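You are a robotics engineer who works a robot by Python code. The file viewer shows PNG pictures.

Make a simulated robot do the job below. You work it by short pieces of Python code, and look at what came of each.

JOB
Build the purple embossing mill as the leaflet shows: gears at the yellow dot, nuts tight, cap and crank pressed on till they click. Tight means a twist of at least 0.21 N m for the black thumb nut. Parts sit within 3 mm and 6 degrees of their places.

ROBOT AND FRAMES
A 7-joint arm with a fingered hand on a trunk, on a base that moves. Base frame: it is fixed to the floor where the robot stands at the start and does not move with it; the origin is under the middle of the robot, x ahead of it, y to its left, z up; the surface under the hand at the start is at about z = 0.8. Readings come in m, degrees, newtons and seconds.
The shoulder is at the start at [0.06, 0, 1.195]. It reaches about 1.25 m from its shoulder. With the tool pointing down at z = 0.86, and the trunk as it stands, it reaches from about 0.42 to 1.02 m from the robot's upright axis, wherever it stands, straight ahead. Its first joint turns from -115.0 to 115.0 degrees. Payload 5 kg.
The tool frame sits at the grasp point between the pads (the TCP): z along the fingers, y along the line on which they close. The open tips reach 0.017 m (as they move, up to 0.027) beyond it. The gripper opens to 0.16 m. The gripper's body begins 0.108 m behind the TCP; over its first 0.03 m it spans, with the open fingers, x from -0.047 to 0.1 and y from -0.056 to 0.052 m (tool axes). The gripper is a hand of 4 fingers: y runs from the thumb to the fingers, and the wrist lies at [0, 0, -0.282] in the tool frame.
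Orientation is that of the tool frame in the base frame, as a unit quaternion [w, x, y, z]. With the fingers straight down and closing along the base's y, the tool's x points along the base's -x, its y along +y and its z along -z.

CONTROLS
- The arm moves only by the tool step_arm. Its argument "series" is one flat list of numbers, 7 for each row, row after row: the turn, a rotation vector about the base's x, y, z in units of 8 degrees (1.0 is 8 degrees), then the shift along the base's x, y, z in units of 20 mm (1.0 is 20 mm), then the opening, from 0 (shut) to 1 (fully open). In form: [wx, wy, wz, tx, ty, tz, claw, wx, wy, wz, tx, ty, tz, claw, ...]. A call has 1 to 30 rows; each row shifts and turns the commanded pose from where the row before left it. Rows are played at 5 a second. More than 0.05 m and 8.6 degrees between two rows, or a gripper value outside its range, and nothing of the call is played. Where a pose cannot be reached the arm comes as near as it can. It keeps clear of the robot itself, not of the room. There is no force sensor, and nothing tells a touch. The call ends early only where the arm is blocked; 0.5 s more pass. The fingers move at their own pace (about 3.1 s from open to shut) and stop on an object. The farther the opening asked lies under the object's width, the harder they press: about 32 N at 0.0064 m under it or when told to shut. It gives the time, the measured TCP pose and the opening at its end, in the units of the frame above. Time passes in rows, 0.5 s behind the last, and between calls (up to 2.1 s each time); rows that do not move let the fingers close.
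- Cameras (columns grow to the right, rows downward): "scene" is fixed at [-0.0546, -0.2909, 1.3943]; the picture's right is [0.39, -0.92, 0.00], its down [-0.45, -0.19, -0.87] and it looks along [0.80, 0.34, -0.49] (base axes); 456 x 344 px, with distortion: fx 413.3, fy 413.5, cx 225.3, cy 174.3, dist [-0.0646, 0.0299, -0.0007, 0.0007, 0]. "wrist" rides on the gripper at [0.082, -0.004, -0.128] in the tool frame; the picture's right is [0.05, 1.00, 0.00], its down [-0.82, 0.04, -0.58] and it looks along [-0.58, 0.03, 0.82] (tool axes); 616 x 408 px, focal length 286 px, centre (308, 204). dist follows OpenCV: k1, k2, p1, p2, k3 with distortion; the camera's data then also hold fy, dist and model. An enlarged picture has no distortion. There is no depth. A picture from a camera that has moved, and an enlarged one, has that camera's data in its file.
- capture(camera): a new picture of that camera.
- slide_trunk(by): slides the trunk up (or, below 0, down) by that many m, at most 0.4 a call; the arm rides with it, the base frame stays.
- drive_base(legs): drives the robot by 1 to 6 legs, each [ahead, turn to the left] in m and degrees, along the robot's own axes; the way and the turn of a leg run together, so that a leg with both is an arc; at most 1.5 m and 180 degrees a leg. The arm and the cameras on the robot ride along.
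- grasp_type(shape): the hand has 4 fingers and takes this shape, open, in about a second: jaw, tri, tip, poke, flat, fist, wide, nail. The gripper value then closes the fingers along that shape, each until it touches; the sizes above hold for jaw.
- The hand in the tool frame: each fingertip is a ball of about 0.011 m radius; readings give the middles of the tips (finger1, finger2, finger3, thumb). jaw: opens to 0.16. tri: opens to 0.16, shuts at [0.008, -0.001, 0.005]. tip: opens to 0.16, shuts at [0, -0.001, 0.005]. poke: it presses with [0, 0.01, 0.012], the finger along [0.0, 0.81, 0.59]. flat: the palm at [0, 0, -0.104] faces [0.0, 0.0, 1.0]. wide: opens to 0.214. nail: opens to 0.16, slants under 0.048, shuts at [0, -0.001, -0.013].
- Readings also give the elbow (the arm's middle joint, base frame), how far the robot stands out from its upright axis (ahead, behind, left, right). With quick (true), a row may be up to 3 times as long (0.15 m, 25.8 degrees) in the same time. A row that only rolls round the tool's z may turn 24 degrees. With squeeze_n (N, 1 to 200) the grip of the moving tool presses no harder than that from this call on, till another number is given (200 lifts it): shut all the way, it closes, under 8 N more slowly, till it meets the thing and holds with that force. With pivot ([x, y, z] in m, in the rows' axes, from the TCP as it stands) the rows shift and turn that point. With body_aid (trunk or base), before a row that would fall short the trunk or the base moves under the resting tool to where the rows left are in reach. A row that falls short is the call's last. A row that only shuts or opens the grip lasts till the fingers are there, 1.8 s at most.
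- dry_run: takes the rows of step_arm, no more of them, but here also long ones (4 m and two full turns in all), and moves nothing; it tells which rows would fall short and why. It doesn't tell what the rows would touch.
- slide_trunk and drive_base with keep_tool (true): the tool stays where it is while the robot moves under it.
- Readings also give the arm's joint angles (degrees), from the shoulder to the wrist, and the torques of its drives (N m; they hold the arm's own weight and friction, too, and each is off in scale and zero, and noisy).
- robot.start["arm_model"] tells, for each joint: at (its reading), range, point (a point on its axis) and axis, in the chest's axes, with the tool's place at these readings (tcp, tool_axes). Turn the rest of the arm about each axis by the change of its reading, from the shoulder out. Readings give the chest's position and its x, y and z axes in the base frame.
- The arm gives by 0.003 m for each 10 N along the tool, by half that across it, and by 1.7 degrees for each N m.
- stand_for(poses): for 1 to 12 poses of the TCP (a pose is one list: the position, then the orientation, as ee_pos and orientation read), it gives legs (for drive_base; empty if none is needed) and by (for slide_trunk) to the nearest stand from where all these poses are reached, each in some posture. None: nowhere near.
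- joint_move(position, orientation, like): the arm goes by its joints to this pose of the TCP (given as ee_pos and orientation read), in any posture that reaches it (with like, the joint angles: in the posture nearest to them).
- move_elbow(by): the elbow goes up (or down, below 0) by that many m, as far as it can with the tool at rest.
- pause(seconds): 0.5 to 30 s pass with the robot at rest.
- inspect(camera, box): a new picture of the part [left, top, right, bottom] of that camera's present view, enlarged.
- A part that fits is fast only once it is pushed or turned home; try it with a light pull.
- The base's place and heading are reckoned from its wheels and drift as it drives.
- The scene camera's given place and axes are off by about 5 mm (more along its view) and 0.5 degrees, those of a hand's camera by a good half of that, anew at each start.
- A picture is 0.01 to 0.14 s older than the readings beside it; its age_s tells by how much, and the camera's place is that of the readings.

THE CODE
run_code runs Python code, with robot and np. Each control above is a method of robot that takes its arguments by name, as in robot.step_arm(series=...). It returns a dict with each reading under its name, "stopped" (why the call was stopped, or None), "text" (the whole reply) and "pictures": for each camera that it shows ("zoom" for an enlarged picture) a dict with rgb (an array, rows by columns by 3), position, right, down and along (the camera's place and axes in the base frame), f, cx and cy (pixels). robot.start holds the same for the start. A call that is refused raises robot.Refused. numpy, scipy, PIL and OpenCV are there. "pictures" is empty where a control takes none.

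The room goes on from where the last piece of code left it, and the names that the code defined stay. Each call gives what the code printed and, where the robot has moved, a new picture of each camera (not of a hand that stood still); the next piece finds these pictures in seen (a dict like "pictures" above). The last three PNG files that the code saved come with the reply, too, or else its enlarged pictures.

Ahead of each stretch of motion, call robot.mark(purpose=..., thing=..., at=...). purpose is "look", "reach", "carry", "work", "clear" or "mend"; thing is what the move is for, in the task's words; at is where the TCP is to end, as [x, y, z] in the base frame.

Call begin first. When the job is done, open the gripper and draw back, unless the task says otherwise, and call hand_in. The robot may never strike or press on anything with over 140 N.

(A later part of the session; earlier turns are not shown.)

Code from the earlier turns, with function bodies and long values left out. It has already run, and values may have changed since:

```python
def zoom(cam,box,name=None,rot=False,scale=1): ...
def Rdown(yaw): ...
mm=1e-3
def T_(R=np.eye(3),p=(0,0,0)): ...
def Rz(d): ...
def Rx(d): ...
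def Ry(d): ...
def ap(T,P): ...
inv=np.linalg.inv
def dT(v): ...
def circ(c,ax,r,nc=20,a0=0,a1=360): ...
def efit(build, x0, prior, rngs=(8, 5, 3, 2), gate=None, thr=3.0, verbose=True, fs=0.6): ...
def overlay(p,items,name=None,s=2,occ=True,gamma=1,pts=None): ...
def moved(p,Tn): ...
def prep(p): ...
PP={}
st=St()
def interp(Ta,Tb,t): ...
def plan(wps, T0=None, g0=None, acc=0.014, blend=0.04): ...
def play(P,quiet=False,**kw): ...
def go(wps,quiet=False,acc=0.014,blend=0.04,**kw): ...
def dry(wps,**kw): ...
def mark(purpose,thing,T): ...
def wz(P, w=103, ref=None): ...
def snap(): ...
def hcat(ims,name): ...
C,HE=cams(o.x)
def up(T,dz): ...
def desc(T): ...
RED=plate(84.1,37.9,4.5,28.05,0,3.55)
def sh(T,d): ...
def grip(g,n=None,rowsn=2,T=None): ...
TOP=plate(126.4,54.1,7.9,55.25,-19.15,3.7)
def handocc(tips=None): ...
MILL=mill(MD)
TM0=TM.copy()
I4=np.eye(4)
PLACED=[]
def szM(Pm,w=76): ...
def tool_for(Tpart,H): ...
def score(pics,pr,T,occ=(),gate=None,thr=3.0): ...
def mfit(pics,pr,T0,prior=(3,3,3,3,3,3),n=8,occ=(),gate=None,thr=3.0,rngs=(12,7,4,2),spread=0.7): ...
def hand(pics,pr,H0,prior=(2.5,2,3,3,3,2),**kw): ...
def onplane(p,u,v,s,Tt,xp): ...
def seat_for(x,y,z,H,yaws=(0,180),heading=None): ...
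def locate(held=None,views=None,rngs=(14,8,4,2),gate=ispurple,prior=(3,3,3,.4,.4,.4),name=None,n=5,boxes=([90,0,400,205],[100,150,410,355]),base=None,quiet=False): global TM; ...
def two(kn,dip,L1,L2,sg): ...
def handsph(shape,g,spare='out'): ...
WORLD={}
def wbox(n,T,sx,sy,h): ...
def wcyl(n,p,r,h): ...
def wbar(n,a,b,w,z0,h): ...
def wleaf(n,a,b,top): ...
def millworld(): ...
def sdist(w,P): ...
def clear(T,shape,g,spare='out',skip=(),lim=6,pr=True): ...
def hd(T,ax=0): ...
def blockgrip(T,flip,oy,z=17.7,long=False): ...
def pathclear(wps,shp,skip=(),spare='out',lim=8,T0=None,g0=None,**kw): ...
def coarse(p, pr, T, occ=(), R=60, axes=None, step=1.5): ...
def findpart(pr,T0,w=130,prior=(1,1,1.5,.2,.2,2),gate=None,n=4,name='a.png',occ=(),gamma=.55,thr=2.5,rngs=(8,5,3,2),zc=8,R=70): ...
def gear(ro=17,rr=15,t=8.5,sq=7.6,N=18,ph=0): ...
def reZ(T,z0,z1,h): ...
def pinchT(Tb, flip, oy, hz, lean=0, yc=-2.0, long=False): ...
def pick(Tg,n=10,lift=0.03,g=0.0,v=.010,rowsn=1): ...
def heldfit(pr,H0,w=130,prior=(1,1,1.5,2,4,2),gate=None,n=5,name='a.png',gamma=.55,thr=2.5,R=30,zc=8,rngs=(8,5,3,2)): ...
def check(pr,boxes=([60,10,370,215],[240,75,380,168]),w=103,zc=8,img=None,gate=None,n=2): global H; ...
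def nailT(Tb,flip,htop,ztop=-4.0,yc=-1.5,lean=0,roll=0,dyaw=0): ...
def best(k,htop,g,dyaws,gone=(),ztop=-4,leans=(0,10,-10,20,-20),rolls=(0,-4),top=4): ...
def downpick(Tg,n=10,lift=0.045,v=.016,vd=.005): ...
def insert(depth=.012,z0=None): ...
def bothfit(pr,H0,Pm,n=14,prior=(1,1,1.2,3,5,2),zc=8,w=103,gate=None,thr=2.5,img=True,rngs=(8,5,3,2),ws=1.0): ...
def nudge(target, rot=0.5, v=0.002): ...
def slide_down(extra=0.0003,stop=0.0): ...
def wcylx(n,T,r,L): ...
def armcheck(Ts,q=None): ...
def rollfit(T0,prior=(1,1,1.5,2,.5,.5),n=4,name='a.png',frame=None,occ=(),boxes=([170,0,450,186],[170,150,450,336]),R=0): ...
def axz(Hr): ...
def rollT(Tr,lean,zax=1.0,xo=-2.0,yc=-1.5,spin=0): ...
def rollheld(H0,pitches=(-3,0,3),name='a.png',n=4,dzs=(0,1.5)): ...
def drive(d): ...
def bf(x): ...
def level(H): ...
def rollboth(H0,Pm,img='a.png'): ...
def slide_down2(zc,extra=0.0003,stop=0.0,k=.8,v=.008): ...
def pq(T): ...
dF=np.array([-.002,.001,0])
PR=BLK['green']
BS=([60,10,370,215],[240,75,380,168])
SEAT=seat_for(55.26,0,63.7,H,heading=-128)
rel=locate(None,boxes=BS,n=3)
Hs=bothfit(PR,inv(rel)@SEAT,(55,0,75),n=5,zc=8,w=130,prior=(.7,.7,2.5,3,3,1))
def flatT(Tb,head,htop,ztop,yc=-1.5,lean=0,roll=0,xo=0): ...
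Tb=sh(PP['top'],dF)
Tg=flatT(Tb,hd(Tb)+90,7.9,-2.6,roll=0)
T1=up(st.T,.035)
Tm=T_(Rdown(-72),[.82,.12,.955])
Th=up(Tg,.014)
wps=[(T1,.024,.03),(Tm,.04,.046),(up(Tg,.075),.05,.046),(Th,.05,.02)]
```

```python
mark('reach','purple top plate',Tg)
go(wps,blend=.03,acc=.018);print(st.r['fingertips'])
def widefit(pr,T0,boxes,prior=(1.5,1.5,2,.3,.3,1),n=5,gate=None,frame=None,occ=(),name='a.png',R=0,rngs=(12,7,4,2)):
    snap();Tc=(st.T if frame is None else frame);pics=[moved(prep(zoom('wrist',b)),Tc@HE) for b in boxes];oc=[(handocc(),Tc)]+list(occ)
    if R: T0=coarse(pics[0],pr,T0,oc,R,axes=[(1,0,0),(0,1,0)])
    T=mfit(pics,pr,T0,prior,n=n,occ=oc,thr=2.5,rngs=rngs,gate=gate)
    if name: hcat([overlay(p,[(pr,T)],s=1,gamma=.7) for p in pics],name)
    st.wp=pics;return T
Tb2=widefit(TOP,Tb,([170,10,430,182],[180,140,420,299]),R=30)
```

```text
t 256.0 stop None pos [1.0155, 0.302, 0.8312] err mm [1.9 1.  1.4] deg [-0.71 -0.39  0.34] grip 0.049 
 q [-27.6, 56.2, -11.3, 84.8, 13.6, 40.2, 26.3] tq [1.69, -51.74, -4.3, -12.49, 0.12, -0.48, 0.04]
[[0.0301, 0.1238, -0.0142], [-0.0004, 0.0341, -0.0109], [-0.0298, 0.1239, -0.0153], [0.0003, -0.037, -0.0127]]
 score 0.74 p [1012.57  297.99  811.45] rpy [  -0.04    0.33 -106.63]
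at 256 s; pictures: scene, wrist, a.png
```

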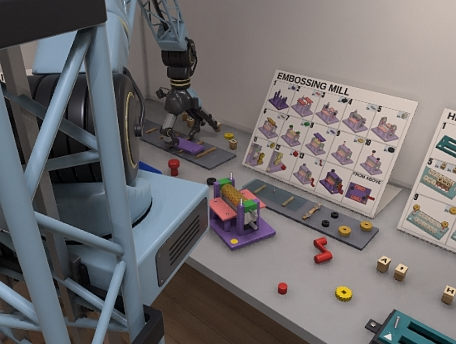

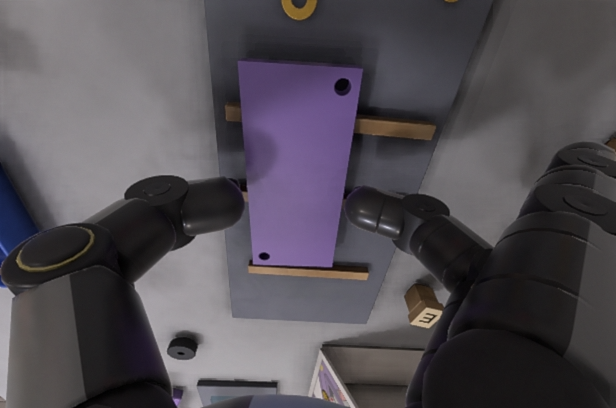

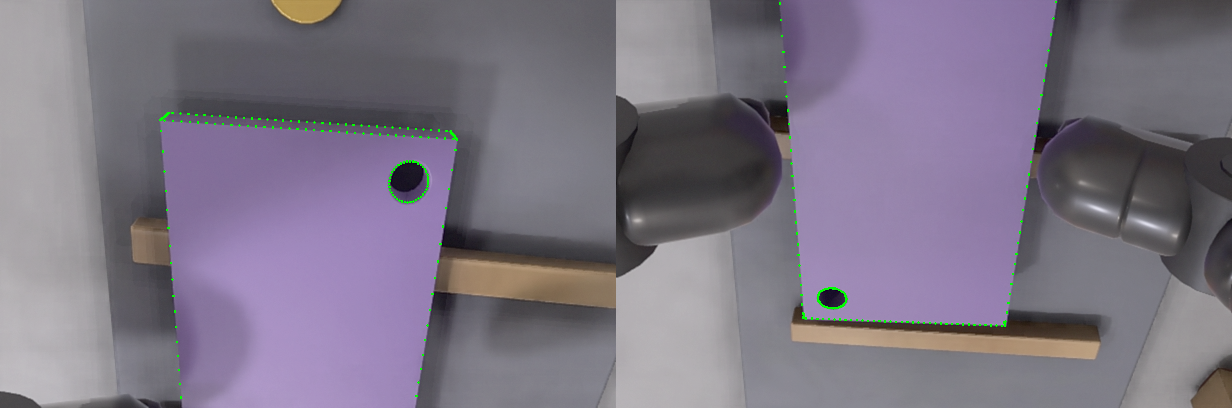

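```python
wt=moved(st.w,HE)
Za=moved(wz(np.array([0,-30,2])*mm,60,wt),HE);Zb=moved(wz(np.array([0,28,2])*mm,60,wt),HE)
pts=np.array([(x,y,2) for y in (-33,-31,-29,-27,24,26,28,30) for x in (6.5,)])*mm
hcat([overlay(Z,[],s=1,gamma=.45,pts=pts) for Z in (Za,Zb)],'a.png')
```

```text
at 256 s; pictures: a.png
```

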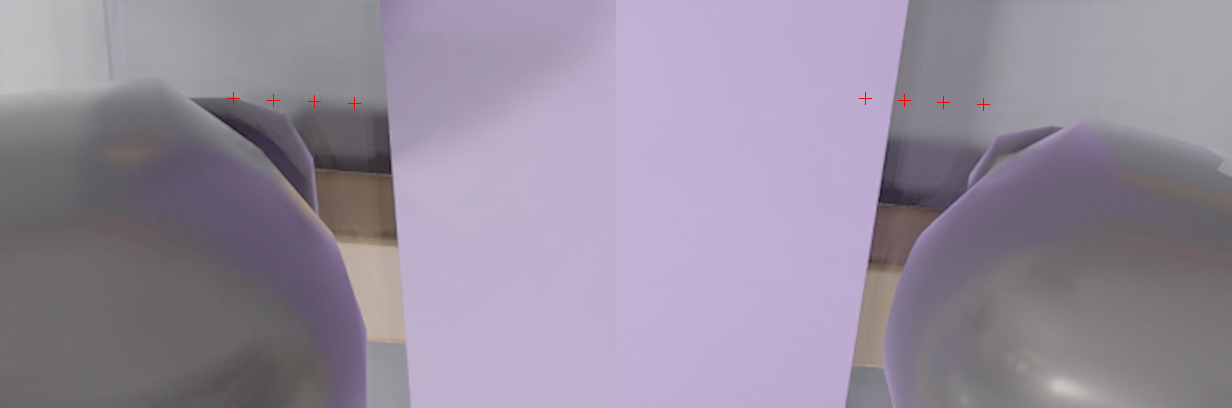

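```python
Tb=T_(Rz(hd(Tb2)),Tb2[:3,3]);Tg=flatT(Tb,hd(Tb)+90,7.9,-2.8,yc=.1,roll=-.5);print(desc(Tg))
go([(up(Tg,.008),.05,.005),(Tg,.05,.004)],blend=.002)
Tb3=widefit(TOP,Tb,([170,10,430,182],[180,140,420,299]),n=2,name='b.png');print(desc(inv(st.T)@Tb3))
wt=moved(st.w,HE)
Za=moved(wz(np.array([0,-30,2])*mm,60,wt),HE);Zb=moved(wz(np.array([0,28,2])*mm,60,wt),HE)
hcat([overlay(Z,[],s=1,gamma=.45) for Z in (Za,Zb)],'a.png')
```

```text
p [1012.5   298.01  816.55] rpy [179.5    0.    73.37]
t 257.1 stop None pos [1.0144, 0.2976, 0.8179] err mm [ 1.9 -0.4  1.4] deg [-0.23 -0.37  0.62] grip 0.049 
 q [-27.1, 57.0, -10.9, 85.4, 13.8, 38.3, 25.8] tq [1.02, -52.73, -3.95, -12.24, 0.18, -0.62, 0.21]
 score 0.75 p [1012.36  298.82  812.58] rpy [   0.04    0.09 -106.87]
p [ 0.74 -0.41  3.97] rpy [ 179.54   -0.09 -179.76]
at 257 s; pictures: scene, wrist, b.png, a.png
```

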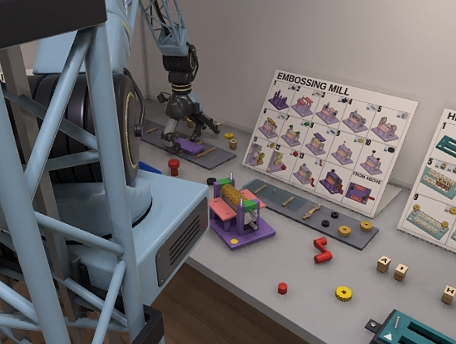

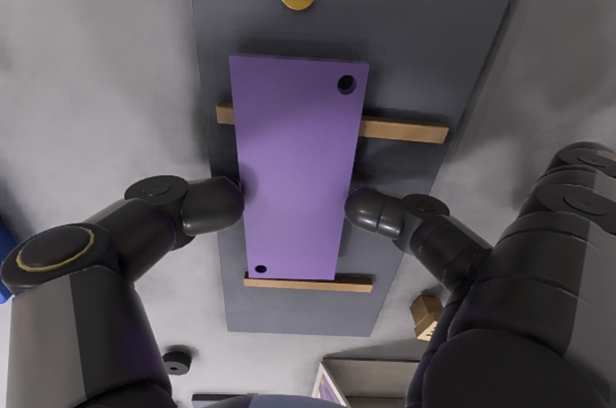

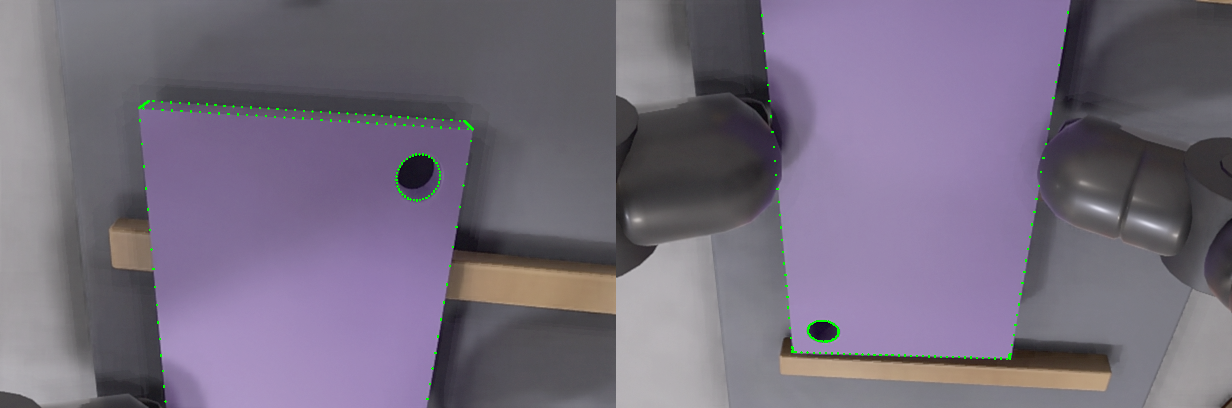

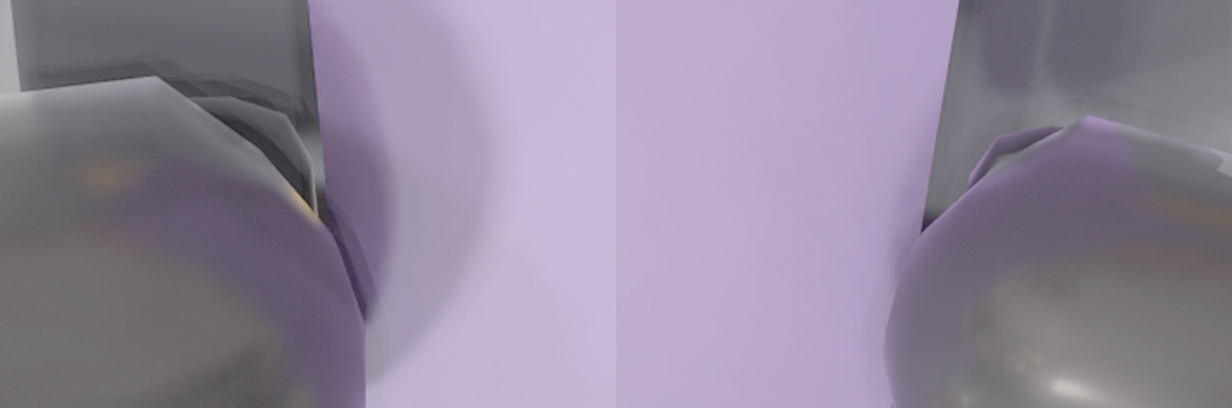

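```python
H0=inv(st.T)@Tb3
pick(st.T,n=20,lift=.03,v=.008)
BT=([150,0,450,199],[170,140,430,312])
H=widefit(TOP,H0,BT,frame=I4,prior=(1.5,1.5,2,2,3,1),n=4);print(desc(H))
```

```text
t 258.8 stop None pos [1.0139, 0.2985, 0.8482] err mm [1.4 0.5 1.7] deg [-0.23 -0.37  0.62] grip 0.023 
 q [-27.5, 54.5, -11.3, 86.1, 13.3, 40.1, 26.1] tq [0.74, -51.36, -3.85, -12.03, -0.01, -0.48, 0.19]
 tips [[0.0304, 0.1197, -0.0105], [0.0003, 0.0199, -0.0122], [-0.0298, 0.1239, -0.0153], [0.0, -0.0249, -0.0147]]
 score 0.14 p [0.75 0.37 6.92] rpy [-177.44   -4.99  179.36]
p [0.75 0.37 6.92] rpy [-177.44   -4.99  179.36]
at 259 s; pictures: scene, wrist, a.png
```

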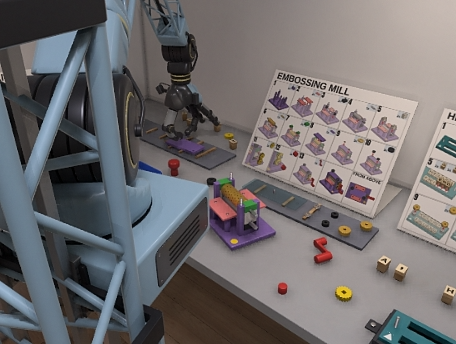

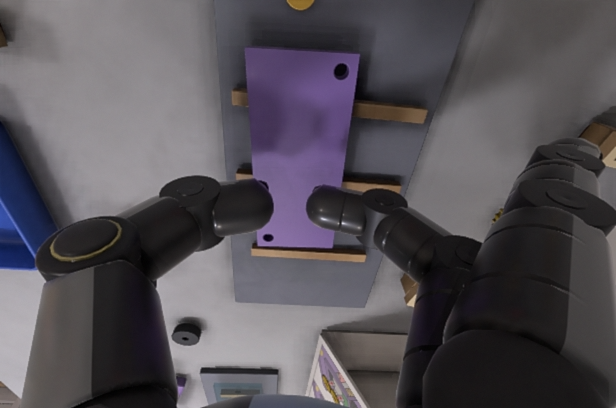

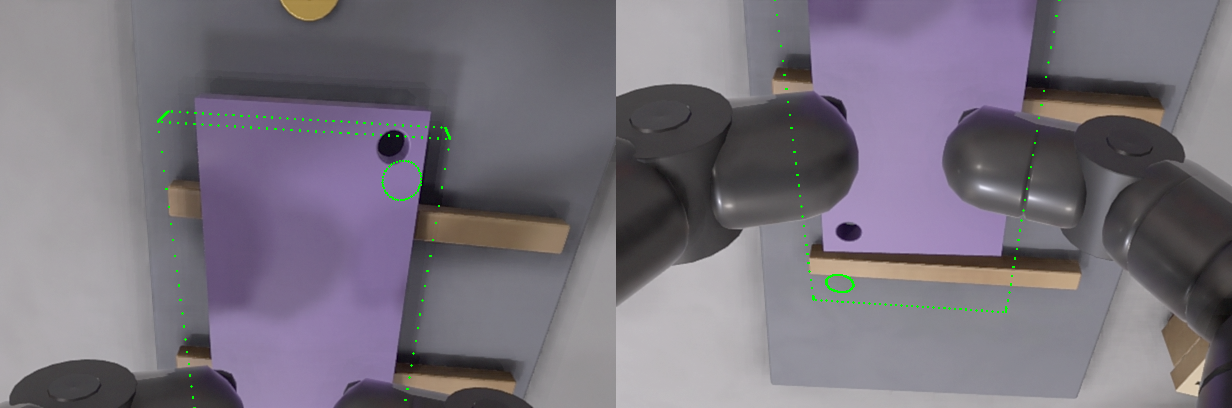

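```python
Tb2=widefit(TOP,Tb3,([170,10,430,182],[180,140,420,299]),n=4)
Tb=T_(Rz(hd(Tb2)),[Tb2[0,3],Tb2[1,3],Tb3[2,3]]);Tg=flatT(Tb,hd(Tb)+90,7.9,-1.7,yc=.1,roll=-.3);print(desc(Tg))
mark('mend','purple top plate',Tg)
P=[(st.T,.05)]+plan([(up(Tg,.008),.05,.006),(Tg,.05,.004)],g0=.05,blend=.002)
play(P);print(st.r['fingertips'])
Tb3=widefit(TOP,Tb,([170,10,430,182],[180,140,420,299]),n=2,name='b.png');print(desc(inv(st.T)@Tb3))
wt=moved(st.w,HE)
Za=moved(wz(np.array([0,-30,2])*mm,60,wt),HE);Zb=moved(wz(np.array([0,28,2])*mm,60,wt),HE)
hcat([overlay(Z,[],s=1,gamma=.45) for Z in (Za,Zb)],'a.png')
```

```text
score 0.75 p [1013.37  297.92  812.99] rpy [  -0.05    0.01 -106.7 ]
p [1013.28  297.95  818.78] rpy [179.7   0.   73.3]
t 262.2 stop None pos [1.0167, 0.2999, 0.821] err mm [3.4 2.  2.2] deg [-0.29 -0.56  0.69] grip 0.0496 
 q [-27.1, 56.9, -10.8, 85.1, 13.6, 38.6, 26.0] tq [1.11, -53.14, -4.46, -12.08, 0.07, -0.43, 0.18]
[[0.0304, 0.1197, -0.0105], [0.0005, 0.0351, -0.0111], [-0.0298, 0.1239, -0.0153], [-0.0004, -0.0365, -0.0129]]
 score 0.73 p [1012.29  297.51  811.97] rpy [  -0.06    0.11 -106.67]
p [-0.71 -0.87  6.8 ] rpy [179.64  -0.11 179.98]
at 262 s; pictures: scene, wrist, b.png, a.png
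```

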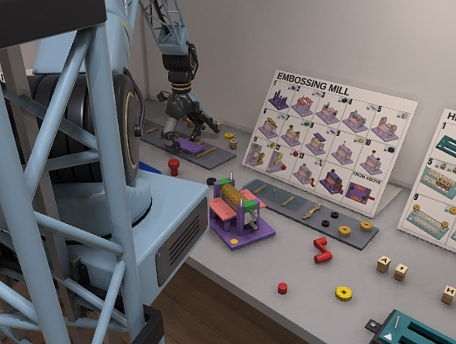

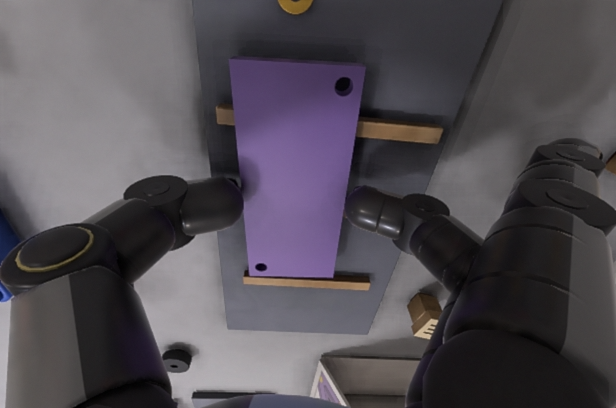

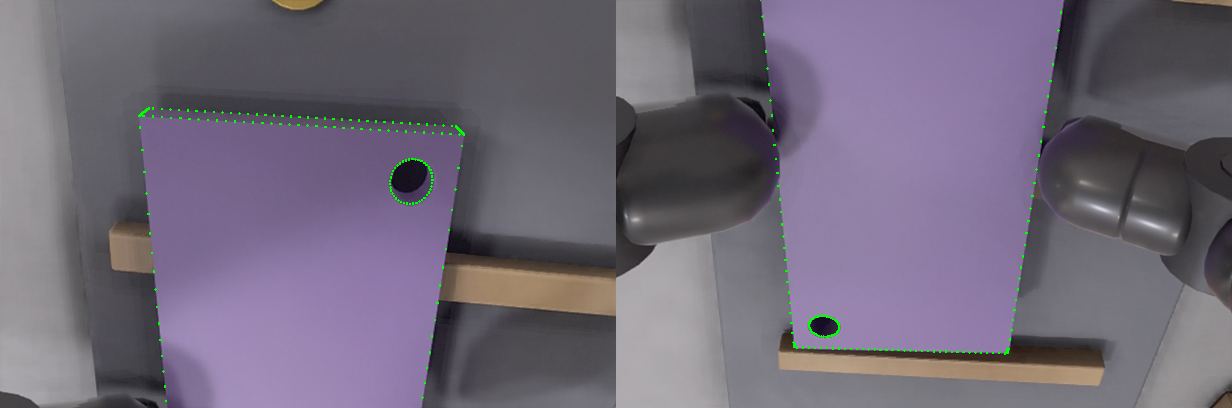

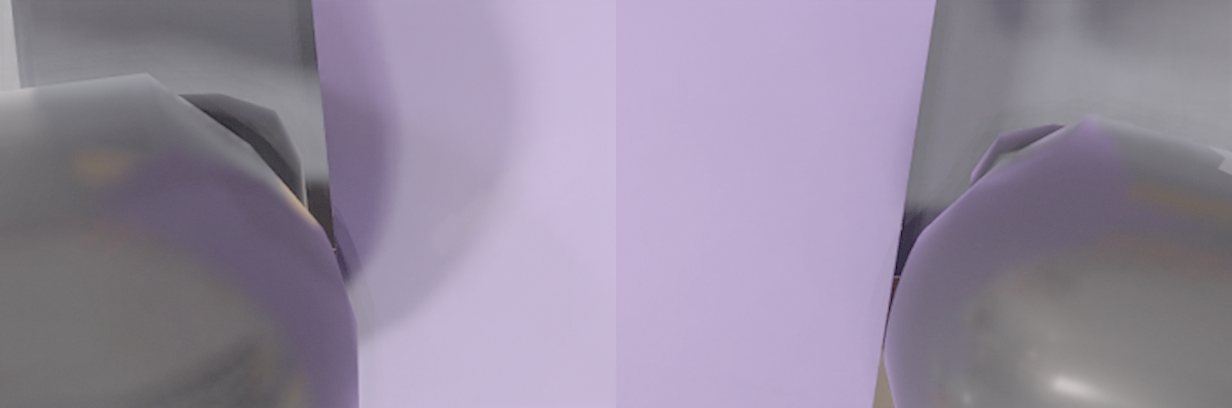

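```python
Tq=up(st.T,-.0007)
play([(Tq,.05),(Tq,.05),(Tq,0),(Tq,0),(Tq,0)],squeeze_n=20);print(st.r['fingertips'])
H=widefit(TOP,inv(st.T)@Tb3,BT,frame=I4,prior=(1.5,1.5,1.5,2,2,1),n=3,name='b.png');print(desc(H))
wt=moved(st.w,HE)
Za=moved(wz(np.array([0,-30,2])*mm,60,wt),HE);Zb=moved(wz(np.array([0,28,2])*mm,60,wt),HE)
hcat([overlay(Z,[],s=1,gamma=.45) for Z in (Za,Zb)],'a.png')
```

```text
t 264.3 stop None pos [1.0177, 0.298, 0.8202] err mm [4.4 0.1 2.1] deg [-0.19 -0.49  0.69] grip 0.0454 
 q [-27.1, 57.0, -10.8, 85.0, 13.6, 38.7, 26.0] tq [0.87, -52.09, -4.25, -12.15, 0.24, -0.33, 0.16]
[[0.0306, 0.1064, -0.0012], [0.0001, 0.0323, -0.0105], [-0.0294, 0.1013, 0.0015], [-0.0006, -0.0361, -0.013]]
 score 0.77 p [-0.73 -0.78  5.88] rpy [ 179.7    -0.05 -180.  ]
p [-0.73 -0.78  5.88] rpy [ 179.7    -0.05 -180.  ]
at 264 s; pictures: scene, wrist, b.png, a.png
```

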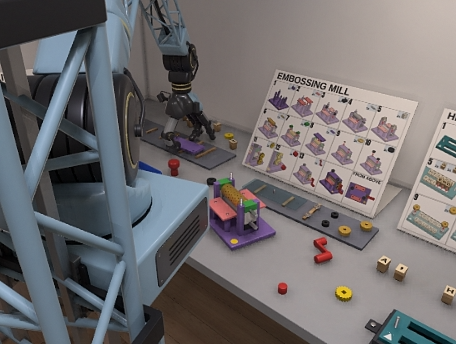

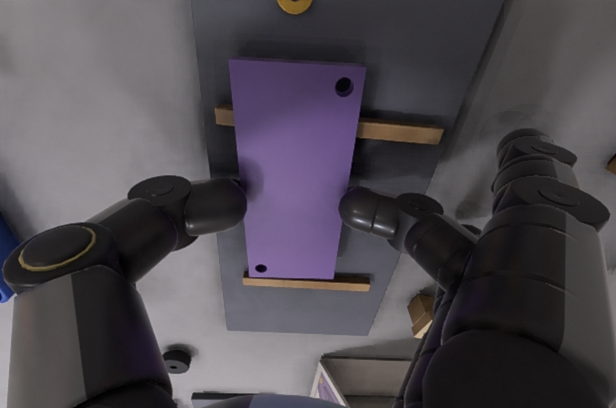

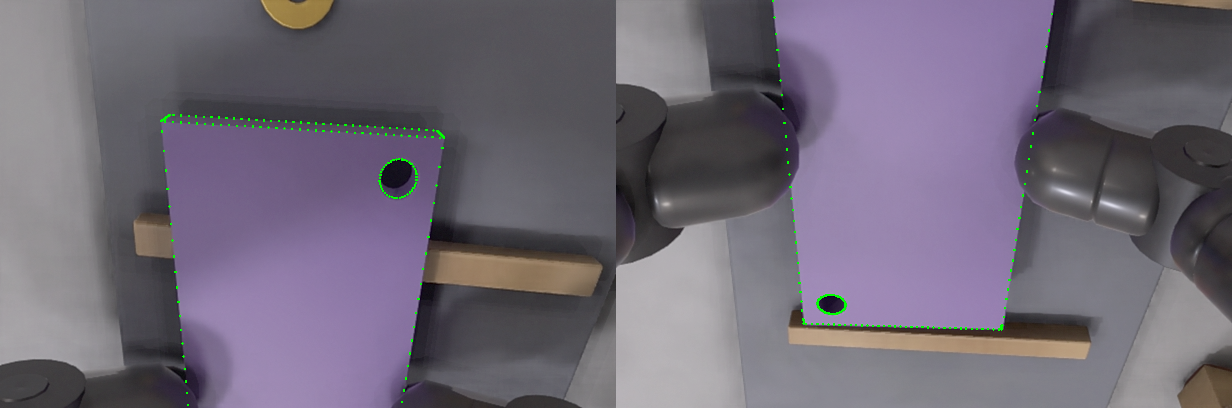

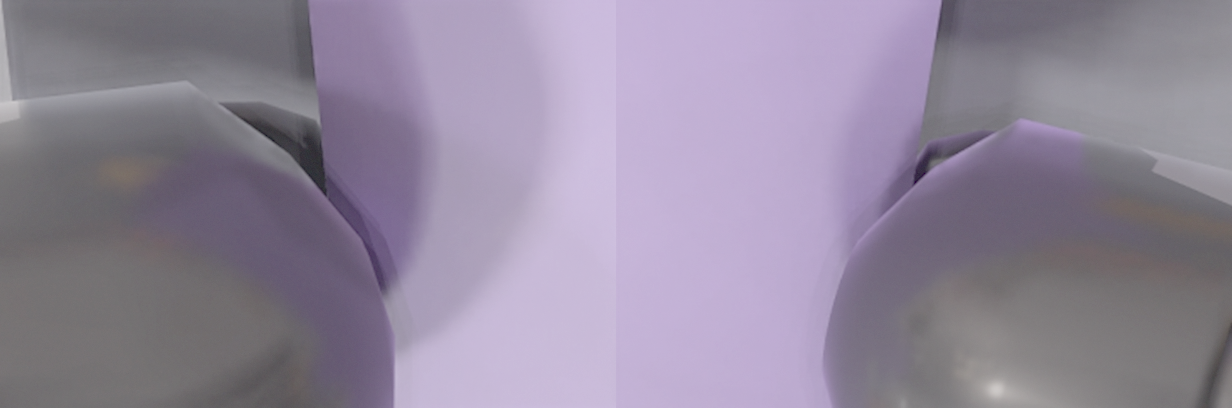

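```python
mark('carry','purple top plate',[.70,0,.896])
go([(up(st.T,.022),0,.006)],acc=.004);print(st.r['fingertips'])
H=widefit(TOP,H,BT,frame=I4,prior=(1.5,1.5,1.5,2,4,1),n=5);print(desc(H))
```

```text
t 265.6 stop None pos [1.0157, 0.2984, 0.8429] err mm [2.4 0.5 2.8] deg [-0.29 -0.56  0.69] grip 0.0455 
 q [-27.3, 55.0, -11.1, 85.8, 13.2, 39.8, 26.1] tq [0.84, -52.01, -4.17, -12.97, 0.02, -0.38, 0.31]
[[0.0301, 0.1013, 0.0029], [0.0001, 0.0323, -0.0105], [-0.0297, 0.0951, 0.0043], [-0.0006, -0.0361, -0.013]]
 score 0.75 p [-0.74 -0.96  6.03] rpy [179.78  -0.15 180.  ]
p [-0.74 -0.96  6.03] rpy [179.78  -0.15 180.  ]
at 266 s; pictures: scene, wrist, a.png
```

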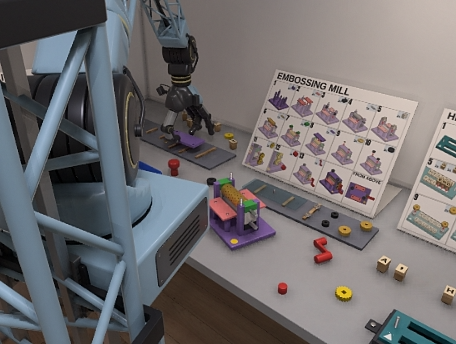

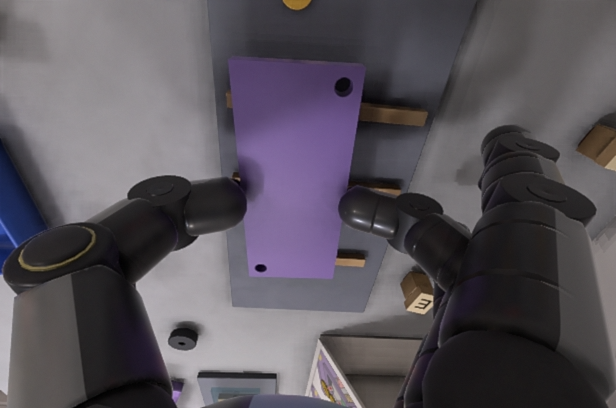

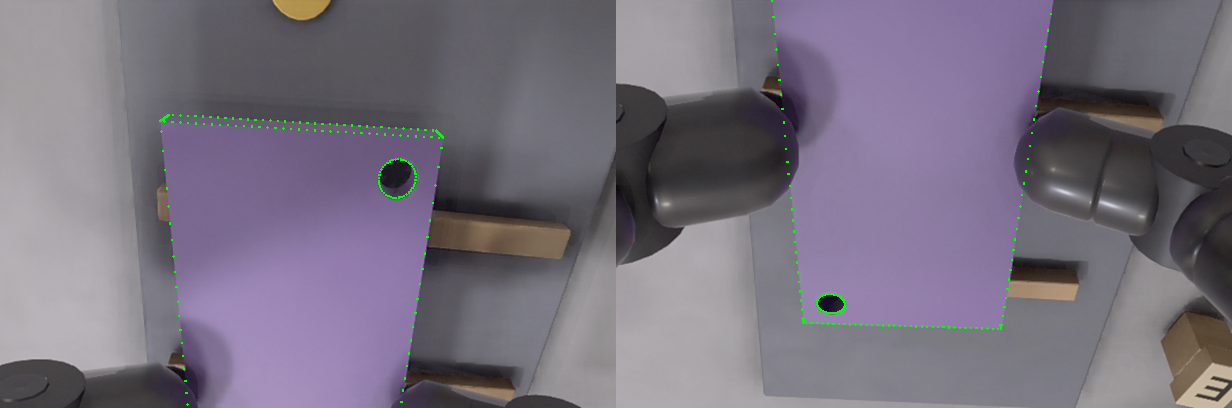

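```python
PR=TOP;WORLD.pop('top')
TM=sh(TM0,[-.002,.001,.0003]);SEAT=seat_for(0,0,79.75,H,heading=-38)
Th=tool_for(up(SEAT,.026),H);print(desc(Th),hd(Th,1))
Ta=up(Th,.02);T1=interp(st.T,Ta,.22);T1[2,3]=Ta[2,3]-.005
wps=[(T1,0,.025),(Ta,0,.032),(Th,0,.010)]
pathclear(wps,'nail',spare='both',blend=.025,g0=.045,lim=15)
mark('carry','purple top plate',tool_for(SEAT,H))
go(wps,blend=.025,acc=.008)
H=widefit(TOP,H,BT,frame=I4,prior=(1.5,1.5,1.5,2,4,1),n=3);print(desc(H))
rel=locate((PR,H),boxes=([150,0,450,199],[180,180,420,339]),name='b.png');print('PART',desc(rel@H))
```

```text
p [701.53   0.47 922.26] rpy [179.78   0.15  52.43] -37.5663851136329
path clearance []
t 270.1 stop None pos [0.7026, 0.0021, 0.9259] err mm [1.1 1.6 3.6] deg [-0.62  0.04  0.39] grip 0.0453 
 q [-8.5, 24.2, -15.2, 140.2, 18.6, 17.0, 13.5] tq [0.88, -29.39, -3.1, -8.05, -0.03, -0.38, 0.2]
 score 0.70 p [-0.84 -0.91  6.53] rpy [ 179.53    0.15 -179.93]
p [-0.84 -0.91  6.53] rpy [ 179.53    0.15 -179.93]
 locate score 0.56 dev [ 2.99 -1.3   0.16] [-0.09 -0.9  -0.11] sd [0.16 0.32 0.69]
PART p [ -2.78  -1.23 105.08] rpy [-0.17 -1.2   0.03]
at 270 s; pictures: scene, wrist, a.png, b.png
```

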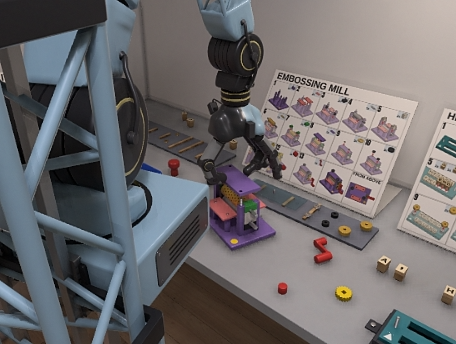

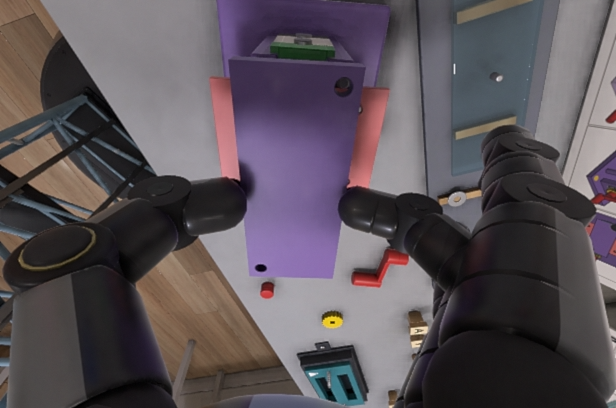

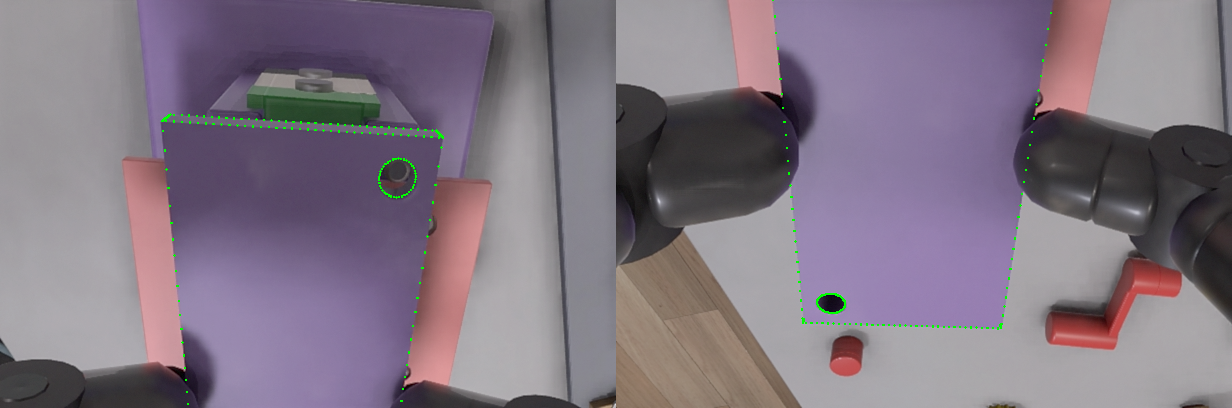

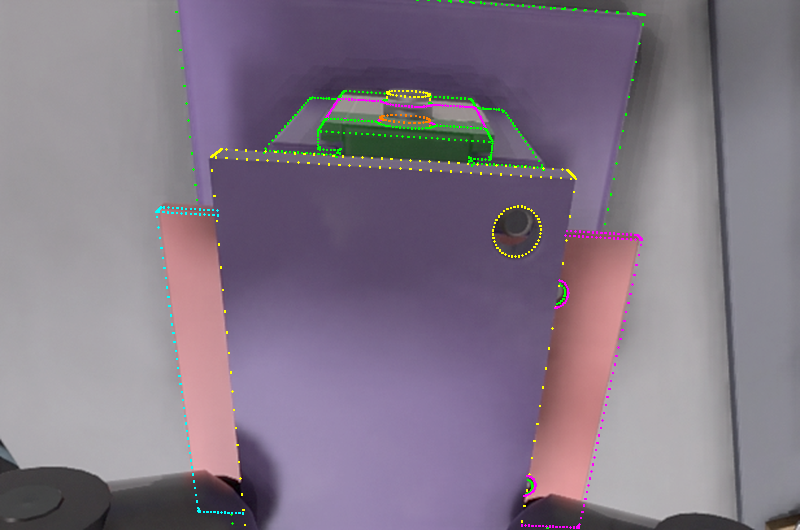

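```python
ALL=lambda: MILL
def jointfit(pr,H,rel,wboxes,sviews,priorR=(2,2,2,.4,.4,.4),priorH=(1,1,1.2,1,1.5,.5),extra=(),n=3,rngs=(8,5,3,2),wpics=None,gate=None):
    snap();W=[prep(zoom('wrist',b)) for b in wboxes] if wpics is None else wpics;S=[szM(P,w) for P,w in sviews];ho=handocc()
    pl=[(p,T) for n_,p,T in PLACED]
    def mk(r0,H0):
        def bf(x):
            r=r0@dT(x[:6]);h=H0@dT(x[6:]);Tp=r@h;B=[]
            for p in W:
                q=moved(p,r@HE);B.append((q,MILL,I4,pl+[(ho,r),(pr,Tp)]));B.append((q,pr,Tp,pl+[(ho,r),(MILL,I4)]))
                for n_,pp,T in PLACED:
                    if n_ in extra: B.append((q,pp,T,[(a,b) for m,a,b in PLACED if m!=n_]+[(MILL,I4),(ho,r),(pr,Tp)]))
            for p in S: B.append((p,pr,Tp,pl+[(ho,r),(MILL,I4)]))
            return B
        return bf
    rs=np.random.RandomState(0);best=None
    for i in range(n):
        r0=rel@dT(np.r_[rs.randn(3)*1.2*(i>0),0,0,0]);bf=mk(r0,H)
        x,sd=efit(bf,np.zeros(12),tuple(priorR)+tuple(priorH),rngs=rngs,gate=gate,thr=2.5,verbose=False)
        s=np.mean([score([b[0]],b[1],b[2],b[3],gate,2.5) for b in bf(x)])
        if best is None or s>best[0]: best=(s,r0@dT(x[:6]),H@dT(x[6:]),sd)
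    s,r,h,sd=best;print(' joint %.2f'%s,'PART',desc(r@h),'H',desc(h),sd[:3].round(2))
    st.jW=[moved(p,r@HE) for p in W];st.jS=S;return r,h
WB=([230,10,390,116],[150,0,450,199],[170,140,430,312])
r_,h_=jointfit(TOP,H,rel,WB,[((45,0,100),60),((-30,0,100),60)],extra=('green2','white1','redA','redB'))
Z=moved(wz(ap(h_,np.array([-55.25,19.15,4])*mm),50,moved(st.w,HE)),r_@HE)
hcat([overlay(Z,[(TOP,r_@h_),(MILL,I4)],s=1,gamma=.5,occ=False),overlay(st.jS[0],[(TOP,r_@h_),(MILL,I4)],s=1.4,gamma=.6)],'a.png')
```

```text
joint 0.39 PART p [ -2.8   -0.49 105.74] rpy [ 0.42 -1.12  0.33] H p [-0.8  -0.78  6.52] rpy [-179.72   -0.    179.98] [0.04 0.07 0.1 ]
at 270 s; pictures: a.png
```

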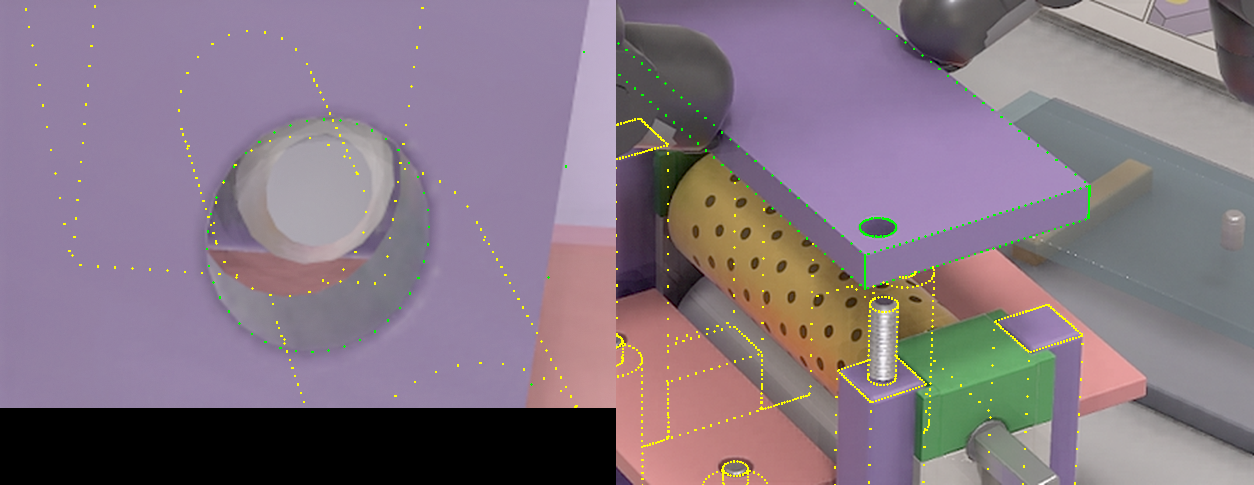

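```python
H=h_;st.rel=r_;TM=st.T@inv(r_)
tg=sh(up(SEAT,.0205),[0.0002,.0006,0])
go([(nudge(tg,rot=.6),0,.003)])
rel=inv(TM)@st.T
r_,h_=jointfit(TOP,H,rel,WB,[((45,0,100),60),((-30,0,100),60)],extra=('green2','white1','redA','redB'))
Z=moved(wz(ap(h_,np.array([-55.25,19.15,4])*mm),50,moved(st.w,HE)),r_@HE)
L=szM((55,-19,98),40)
hcat([overlay(Z,[(TOP,r_@h_),([circ((-55.26,19.24,97.6),(0,0,1),2.85,12)],I4)],s=1,gamma=.5,occ=False),overlay(L,[(TOP,r_@h_),(MILL,I4)],s=1.4,gamma=.6)],'a.png')
```

```text
t 271.0 stop None pos [0.7032, -0.0004, 0.9191] err mm [2.6 2.2 2.4] deg [-0.59 -0.17  0.58] grip 0.0453 
 q [-5.8, 24.8, -13.2, 140.2, 19.8, 16.0, 11.4] tq [1.46, -29.89, -3.73, -6.71, 0.03, -0.56, 0.19]
 joint 0.55 PART p [  0.56   0.47 101.09] rpy [0.35 0.31 0.57] H p [-0.62 -0.97  5.95] rpy [179.93  -0.24 179.92] [0.03 0.05 0.09]
at 271 s; pictures: scene, wrist, a.png
```

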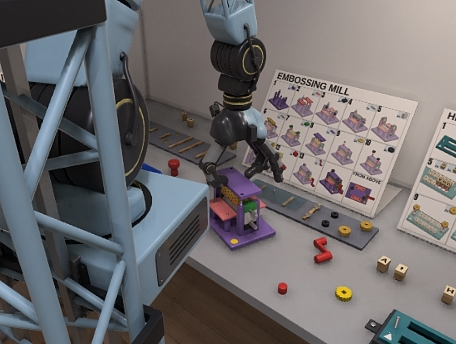

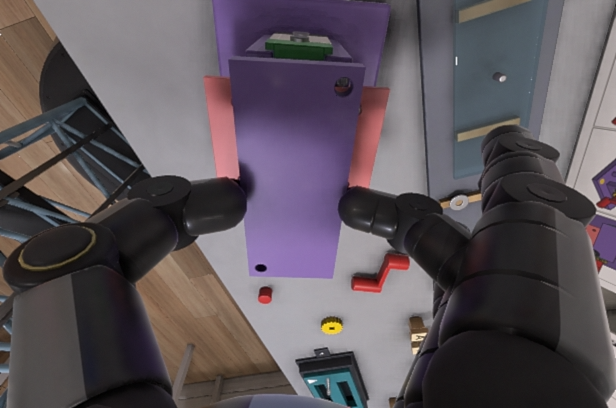

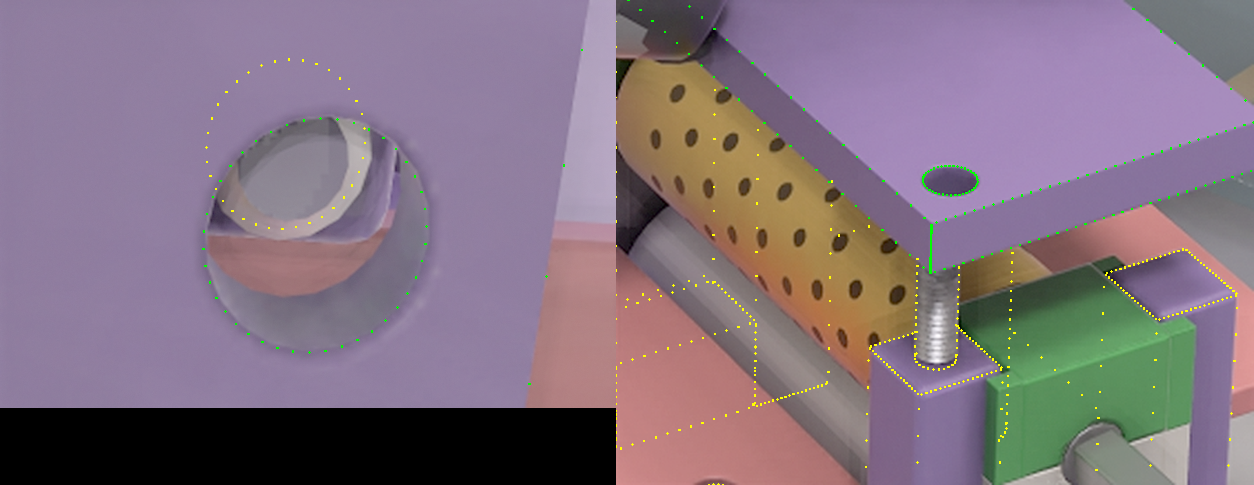

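```python
H=h_;st.rel=r_;TM=st.T@inv(r_)
Tn=nudge(sh(up(SEAT,.0195),[.0001,.0001,0]),rot=.6)
go([(Tn,0,.002),(up(Tn,-.007),0,.003)],blend=.0005)
rel=inv(TM)@st.T
r_,h_=jointfit(TOP,H,rel,WB,[((45,0,95),60),((-30,0,95),60)],extra=('green2','white1','redA','redB'))
Z=moved(wz(ap(h_,np.array([-55.25,19.15,4])*mm),50,moved(st.w,HE)),r_@HE)
L=szM((55,-19,95),40)
hcat([overlay(Z,[(TOP,r_@h_),([circ((-55.26,19.24,97.6),(0,0,1),2.85,12)],I4)],s=1,gamma=.5,occ=False),overlay(L,[(TOP,r_@h_),(MILL,I4)],s=1.4,gamma=.6)],'a.png')
```

```text
t 272.0 stop None pos [0.7027, -0.0013, 0.9093] err mm [2.1 0.7 1.4] deg [-0.62 -0.35  0.31] grip 0.0453 
 q [-4.8, 26.0, -12.1, 140.3, 20.7, 14.7, 11.0] tq [0.89, -30.51, -2.83, -7.74, 0.16, -0.39, 0.08]
 joint 0.48 PART p [ 0.95  0.57 91.9 ] rpy [0.3  0.36 0.06] H p [-0.64 -1.02  5.98] rpy [179.91  -0.21 179.93] [0.02 0.05 0.09]
at 272 s; pictures: scene, wrist, a.png
```

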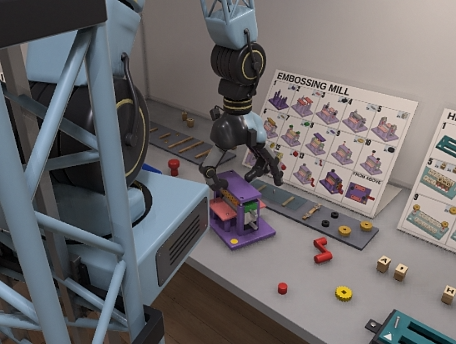

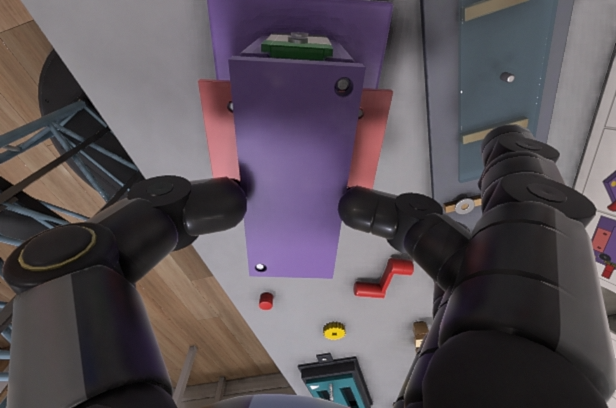

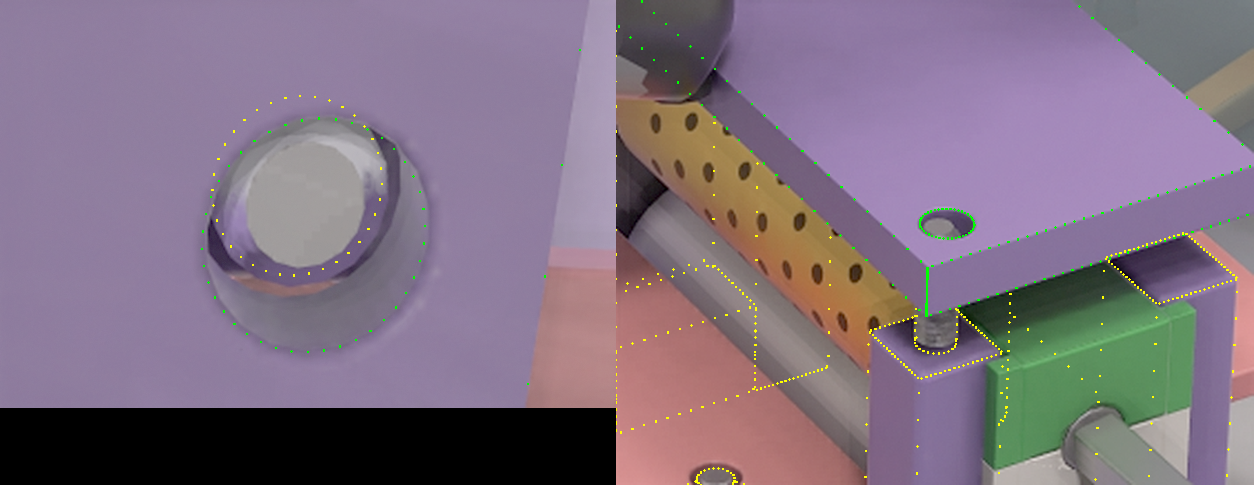

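```python
H=h_;st.rel=r_;TM=st.T@inv(r_)
slide_down2(4,extra=.0003,k=.6,v=.005)
mark('clear','purple top plate',up(st.T,.04))
grip(0.051,rowsn=1)
rel=inv(TM)@st.T
r_,h_=jointfit(TOP,inv(rel)@SEAT,rel,WB,[((45,0,85),60),((-30,0,85),60)],extra=('green2','white1','redA','redB'))
Ttop=r_@h_;L=szM((20,0,70),76)
overlay(L,[(TOP,Ttop),(MILL,I4)],'a.png',s=2.2,gamma=.6)
```

```text
t 273.0 stop None pos [0.7033, 0.0013, 0.8984] err mm [2.6 2.6 3. ] deg [-0.62 -0.35  0.46] grip 0.0453 
 q [-3.6, 27.5, -10.6, 140.3, 21.5, 13.0, 10.3] tq [2.28, -28.42, -3.32, -4.99, 0.06, -0.28, 0.32]
t 274.3 stop None pos [0.7032, -0.0004, 0.8979] err mm [2.5 0.9 2.5] deg [-0.62 -0.35  0.31] grip 0.0492 
 q [-3.4, 27.6, -10.5, 140.3, 21.6, 12.9, 10.3] tq [2.62, -29.38, -2.3, -6.58, 0.02, -0.78, 0.07]
 tips [0.0001, 0.0346, -0.0108] [0.0001, -0.0374, -0.0113]
 joint 0.45 PART p [ 0.74 -0.25 80.72] rpy [0.27 0.   0.06] H p [-0.76 -0.63  5.1 ] rpy [179.98   0.22 179.88] [0.02 0.03 0.09]
at 274 s; pictures: scene, wrist, a.png
```

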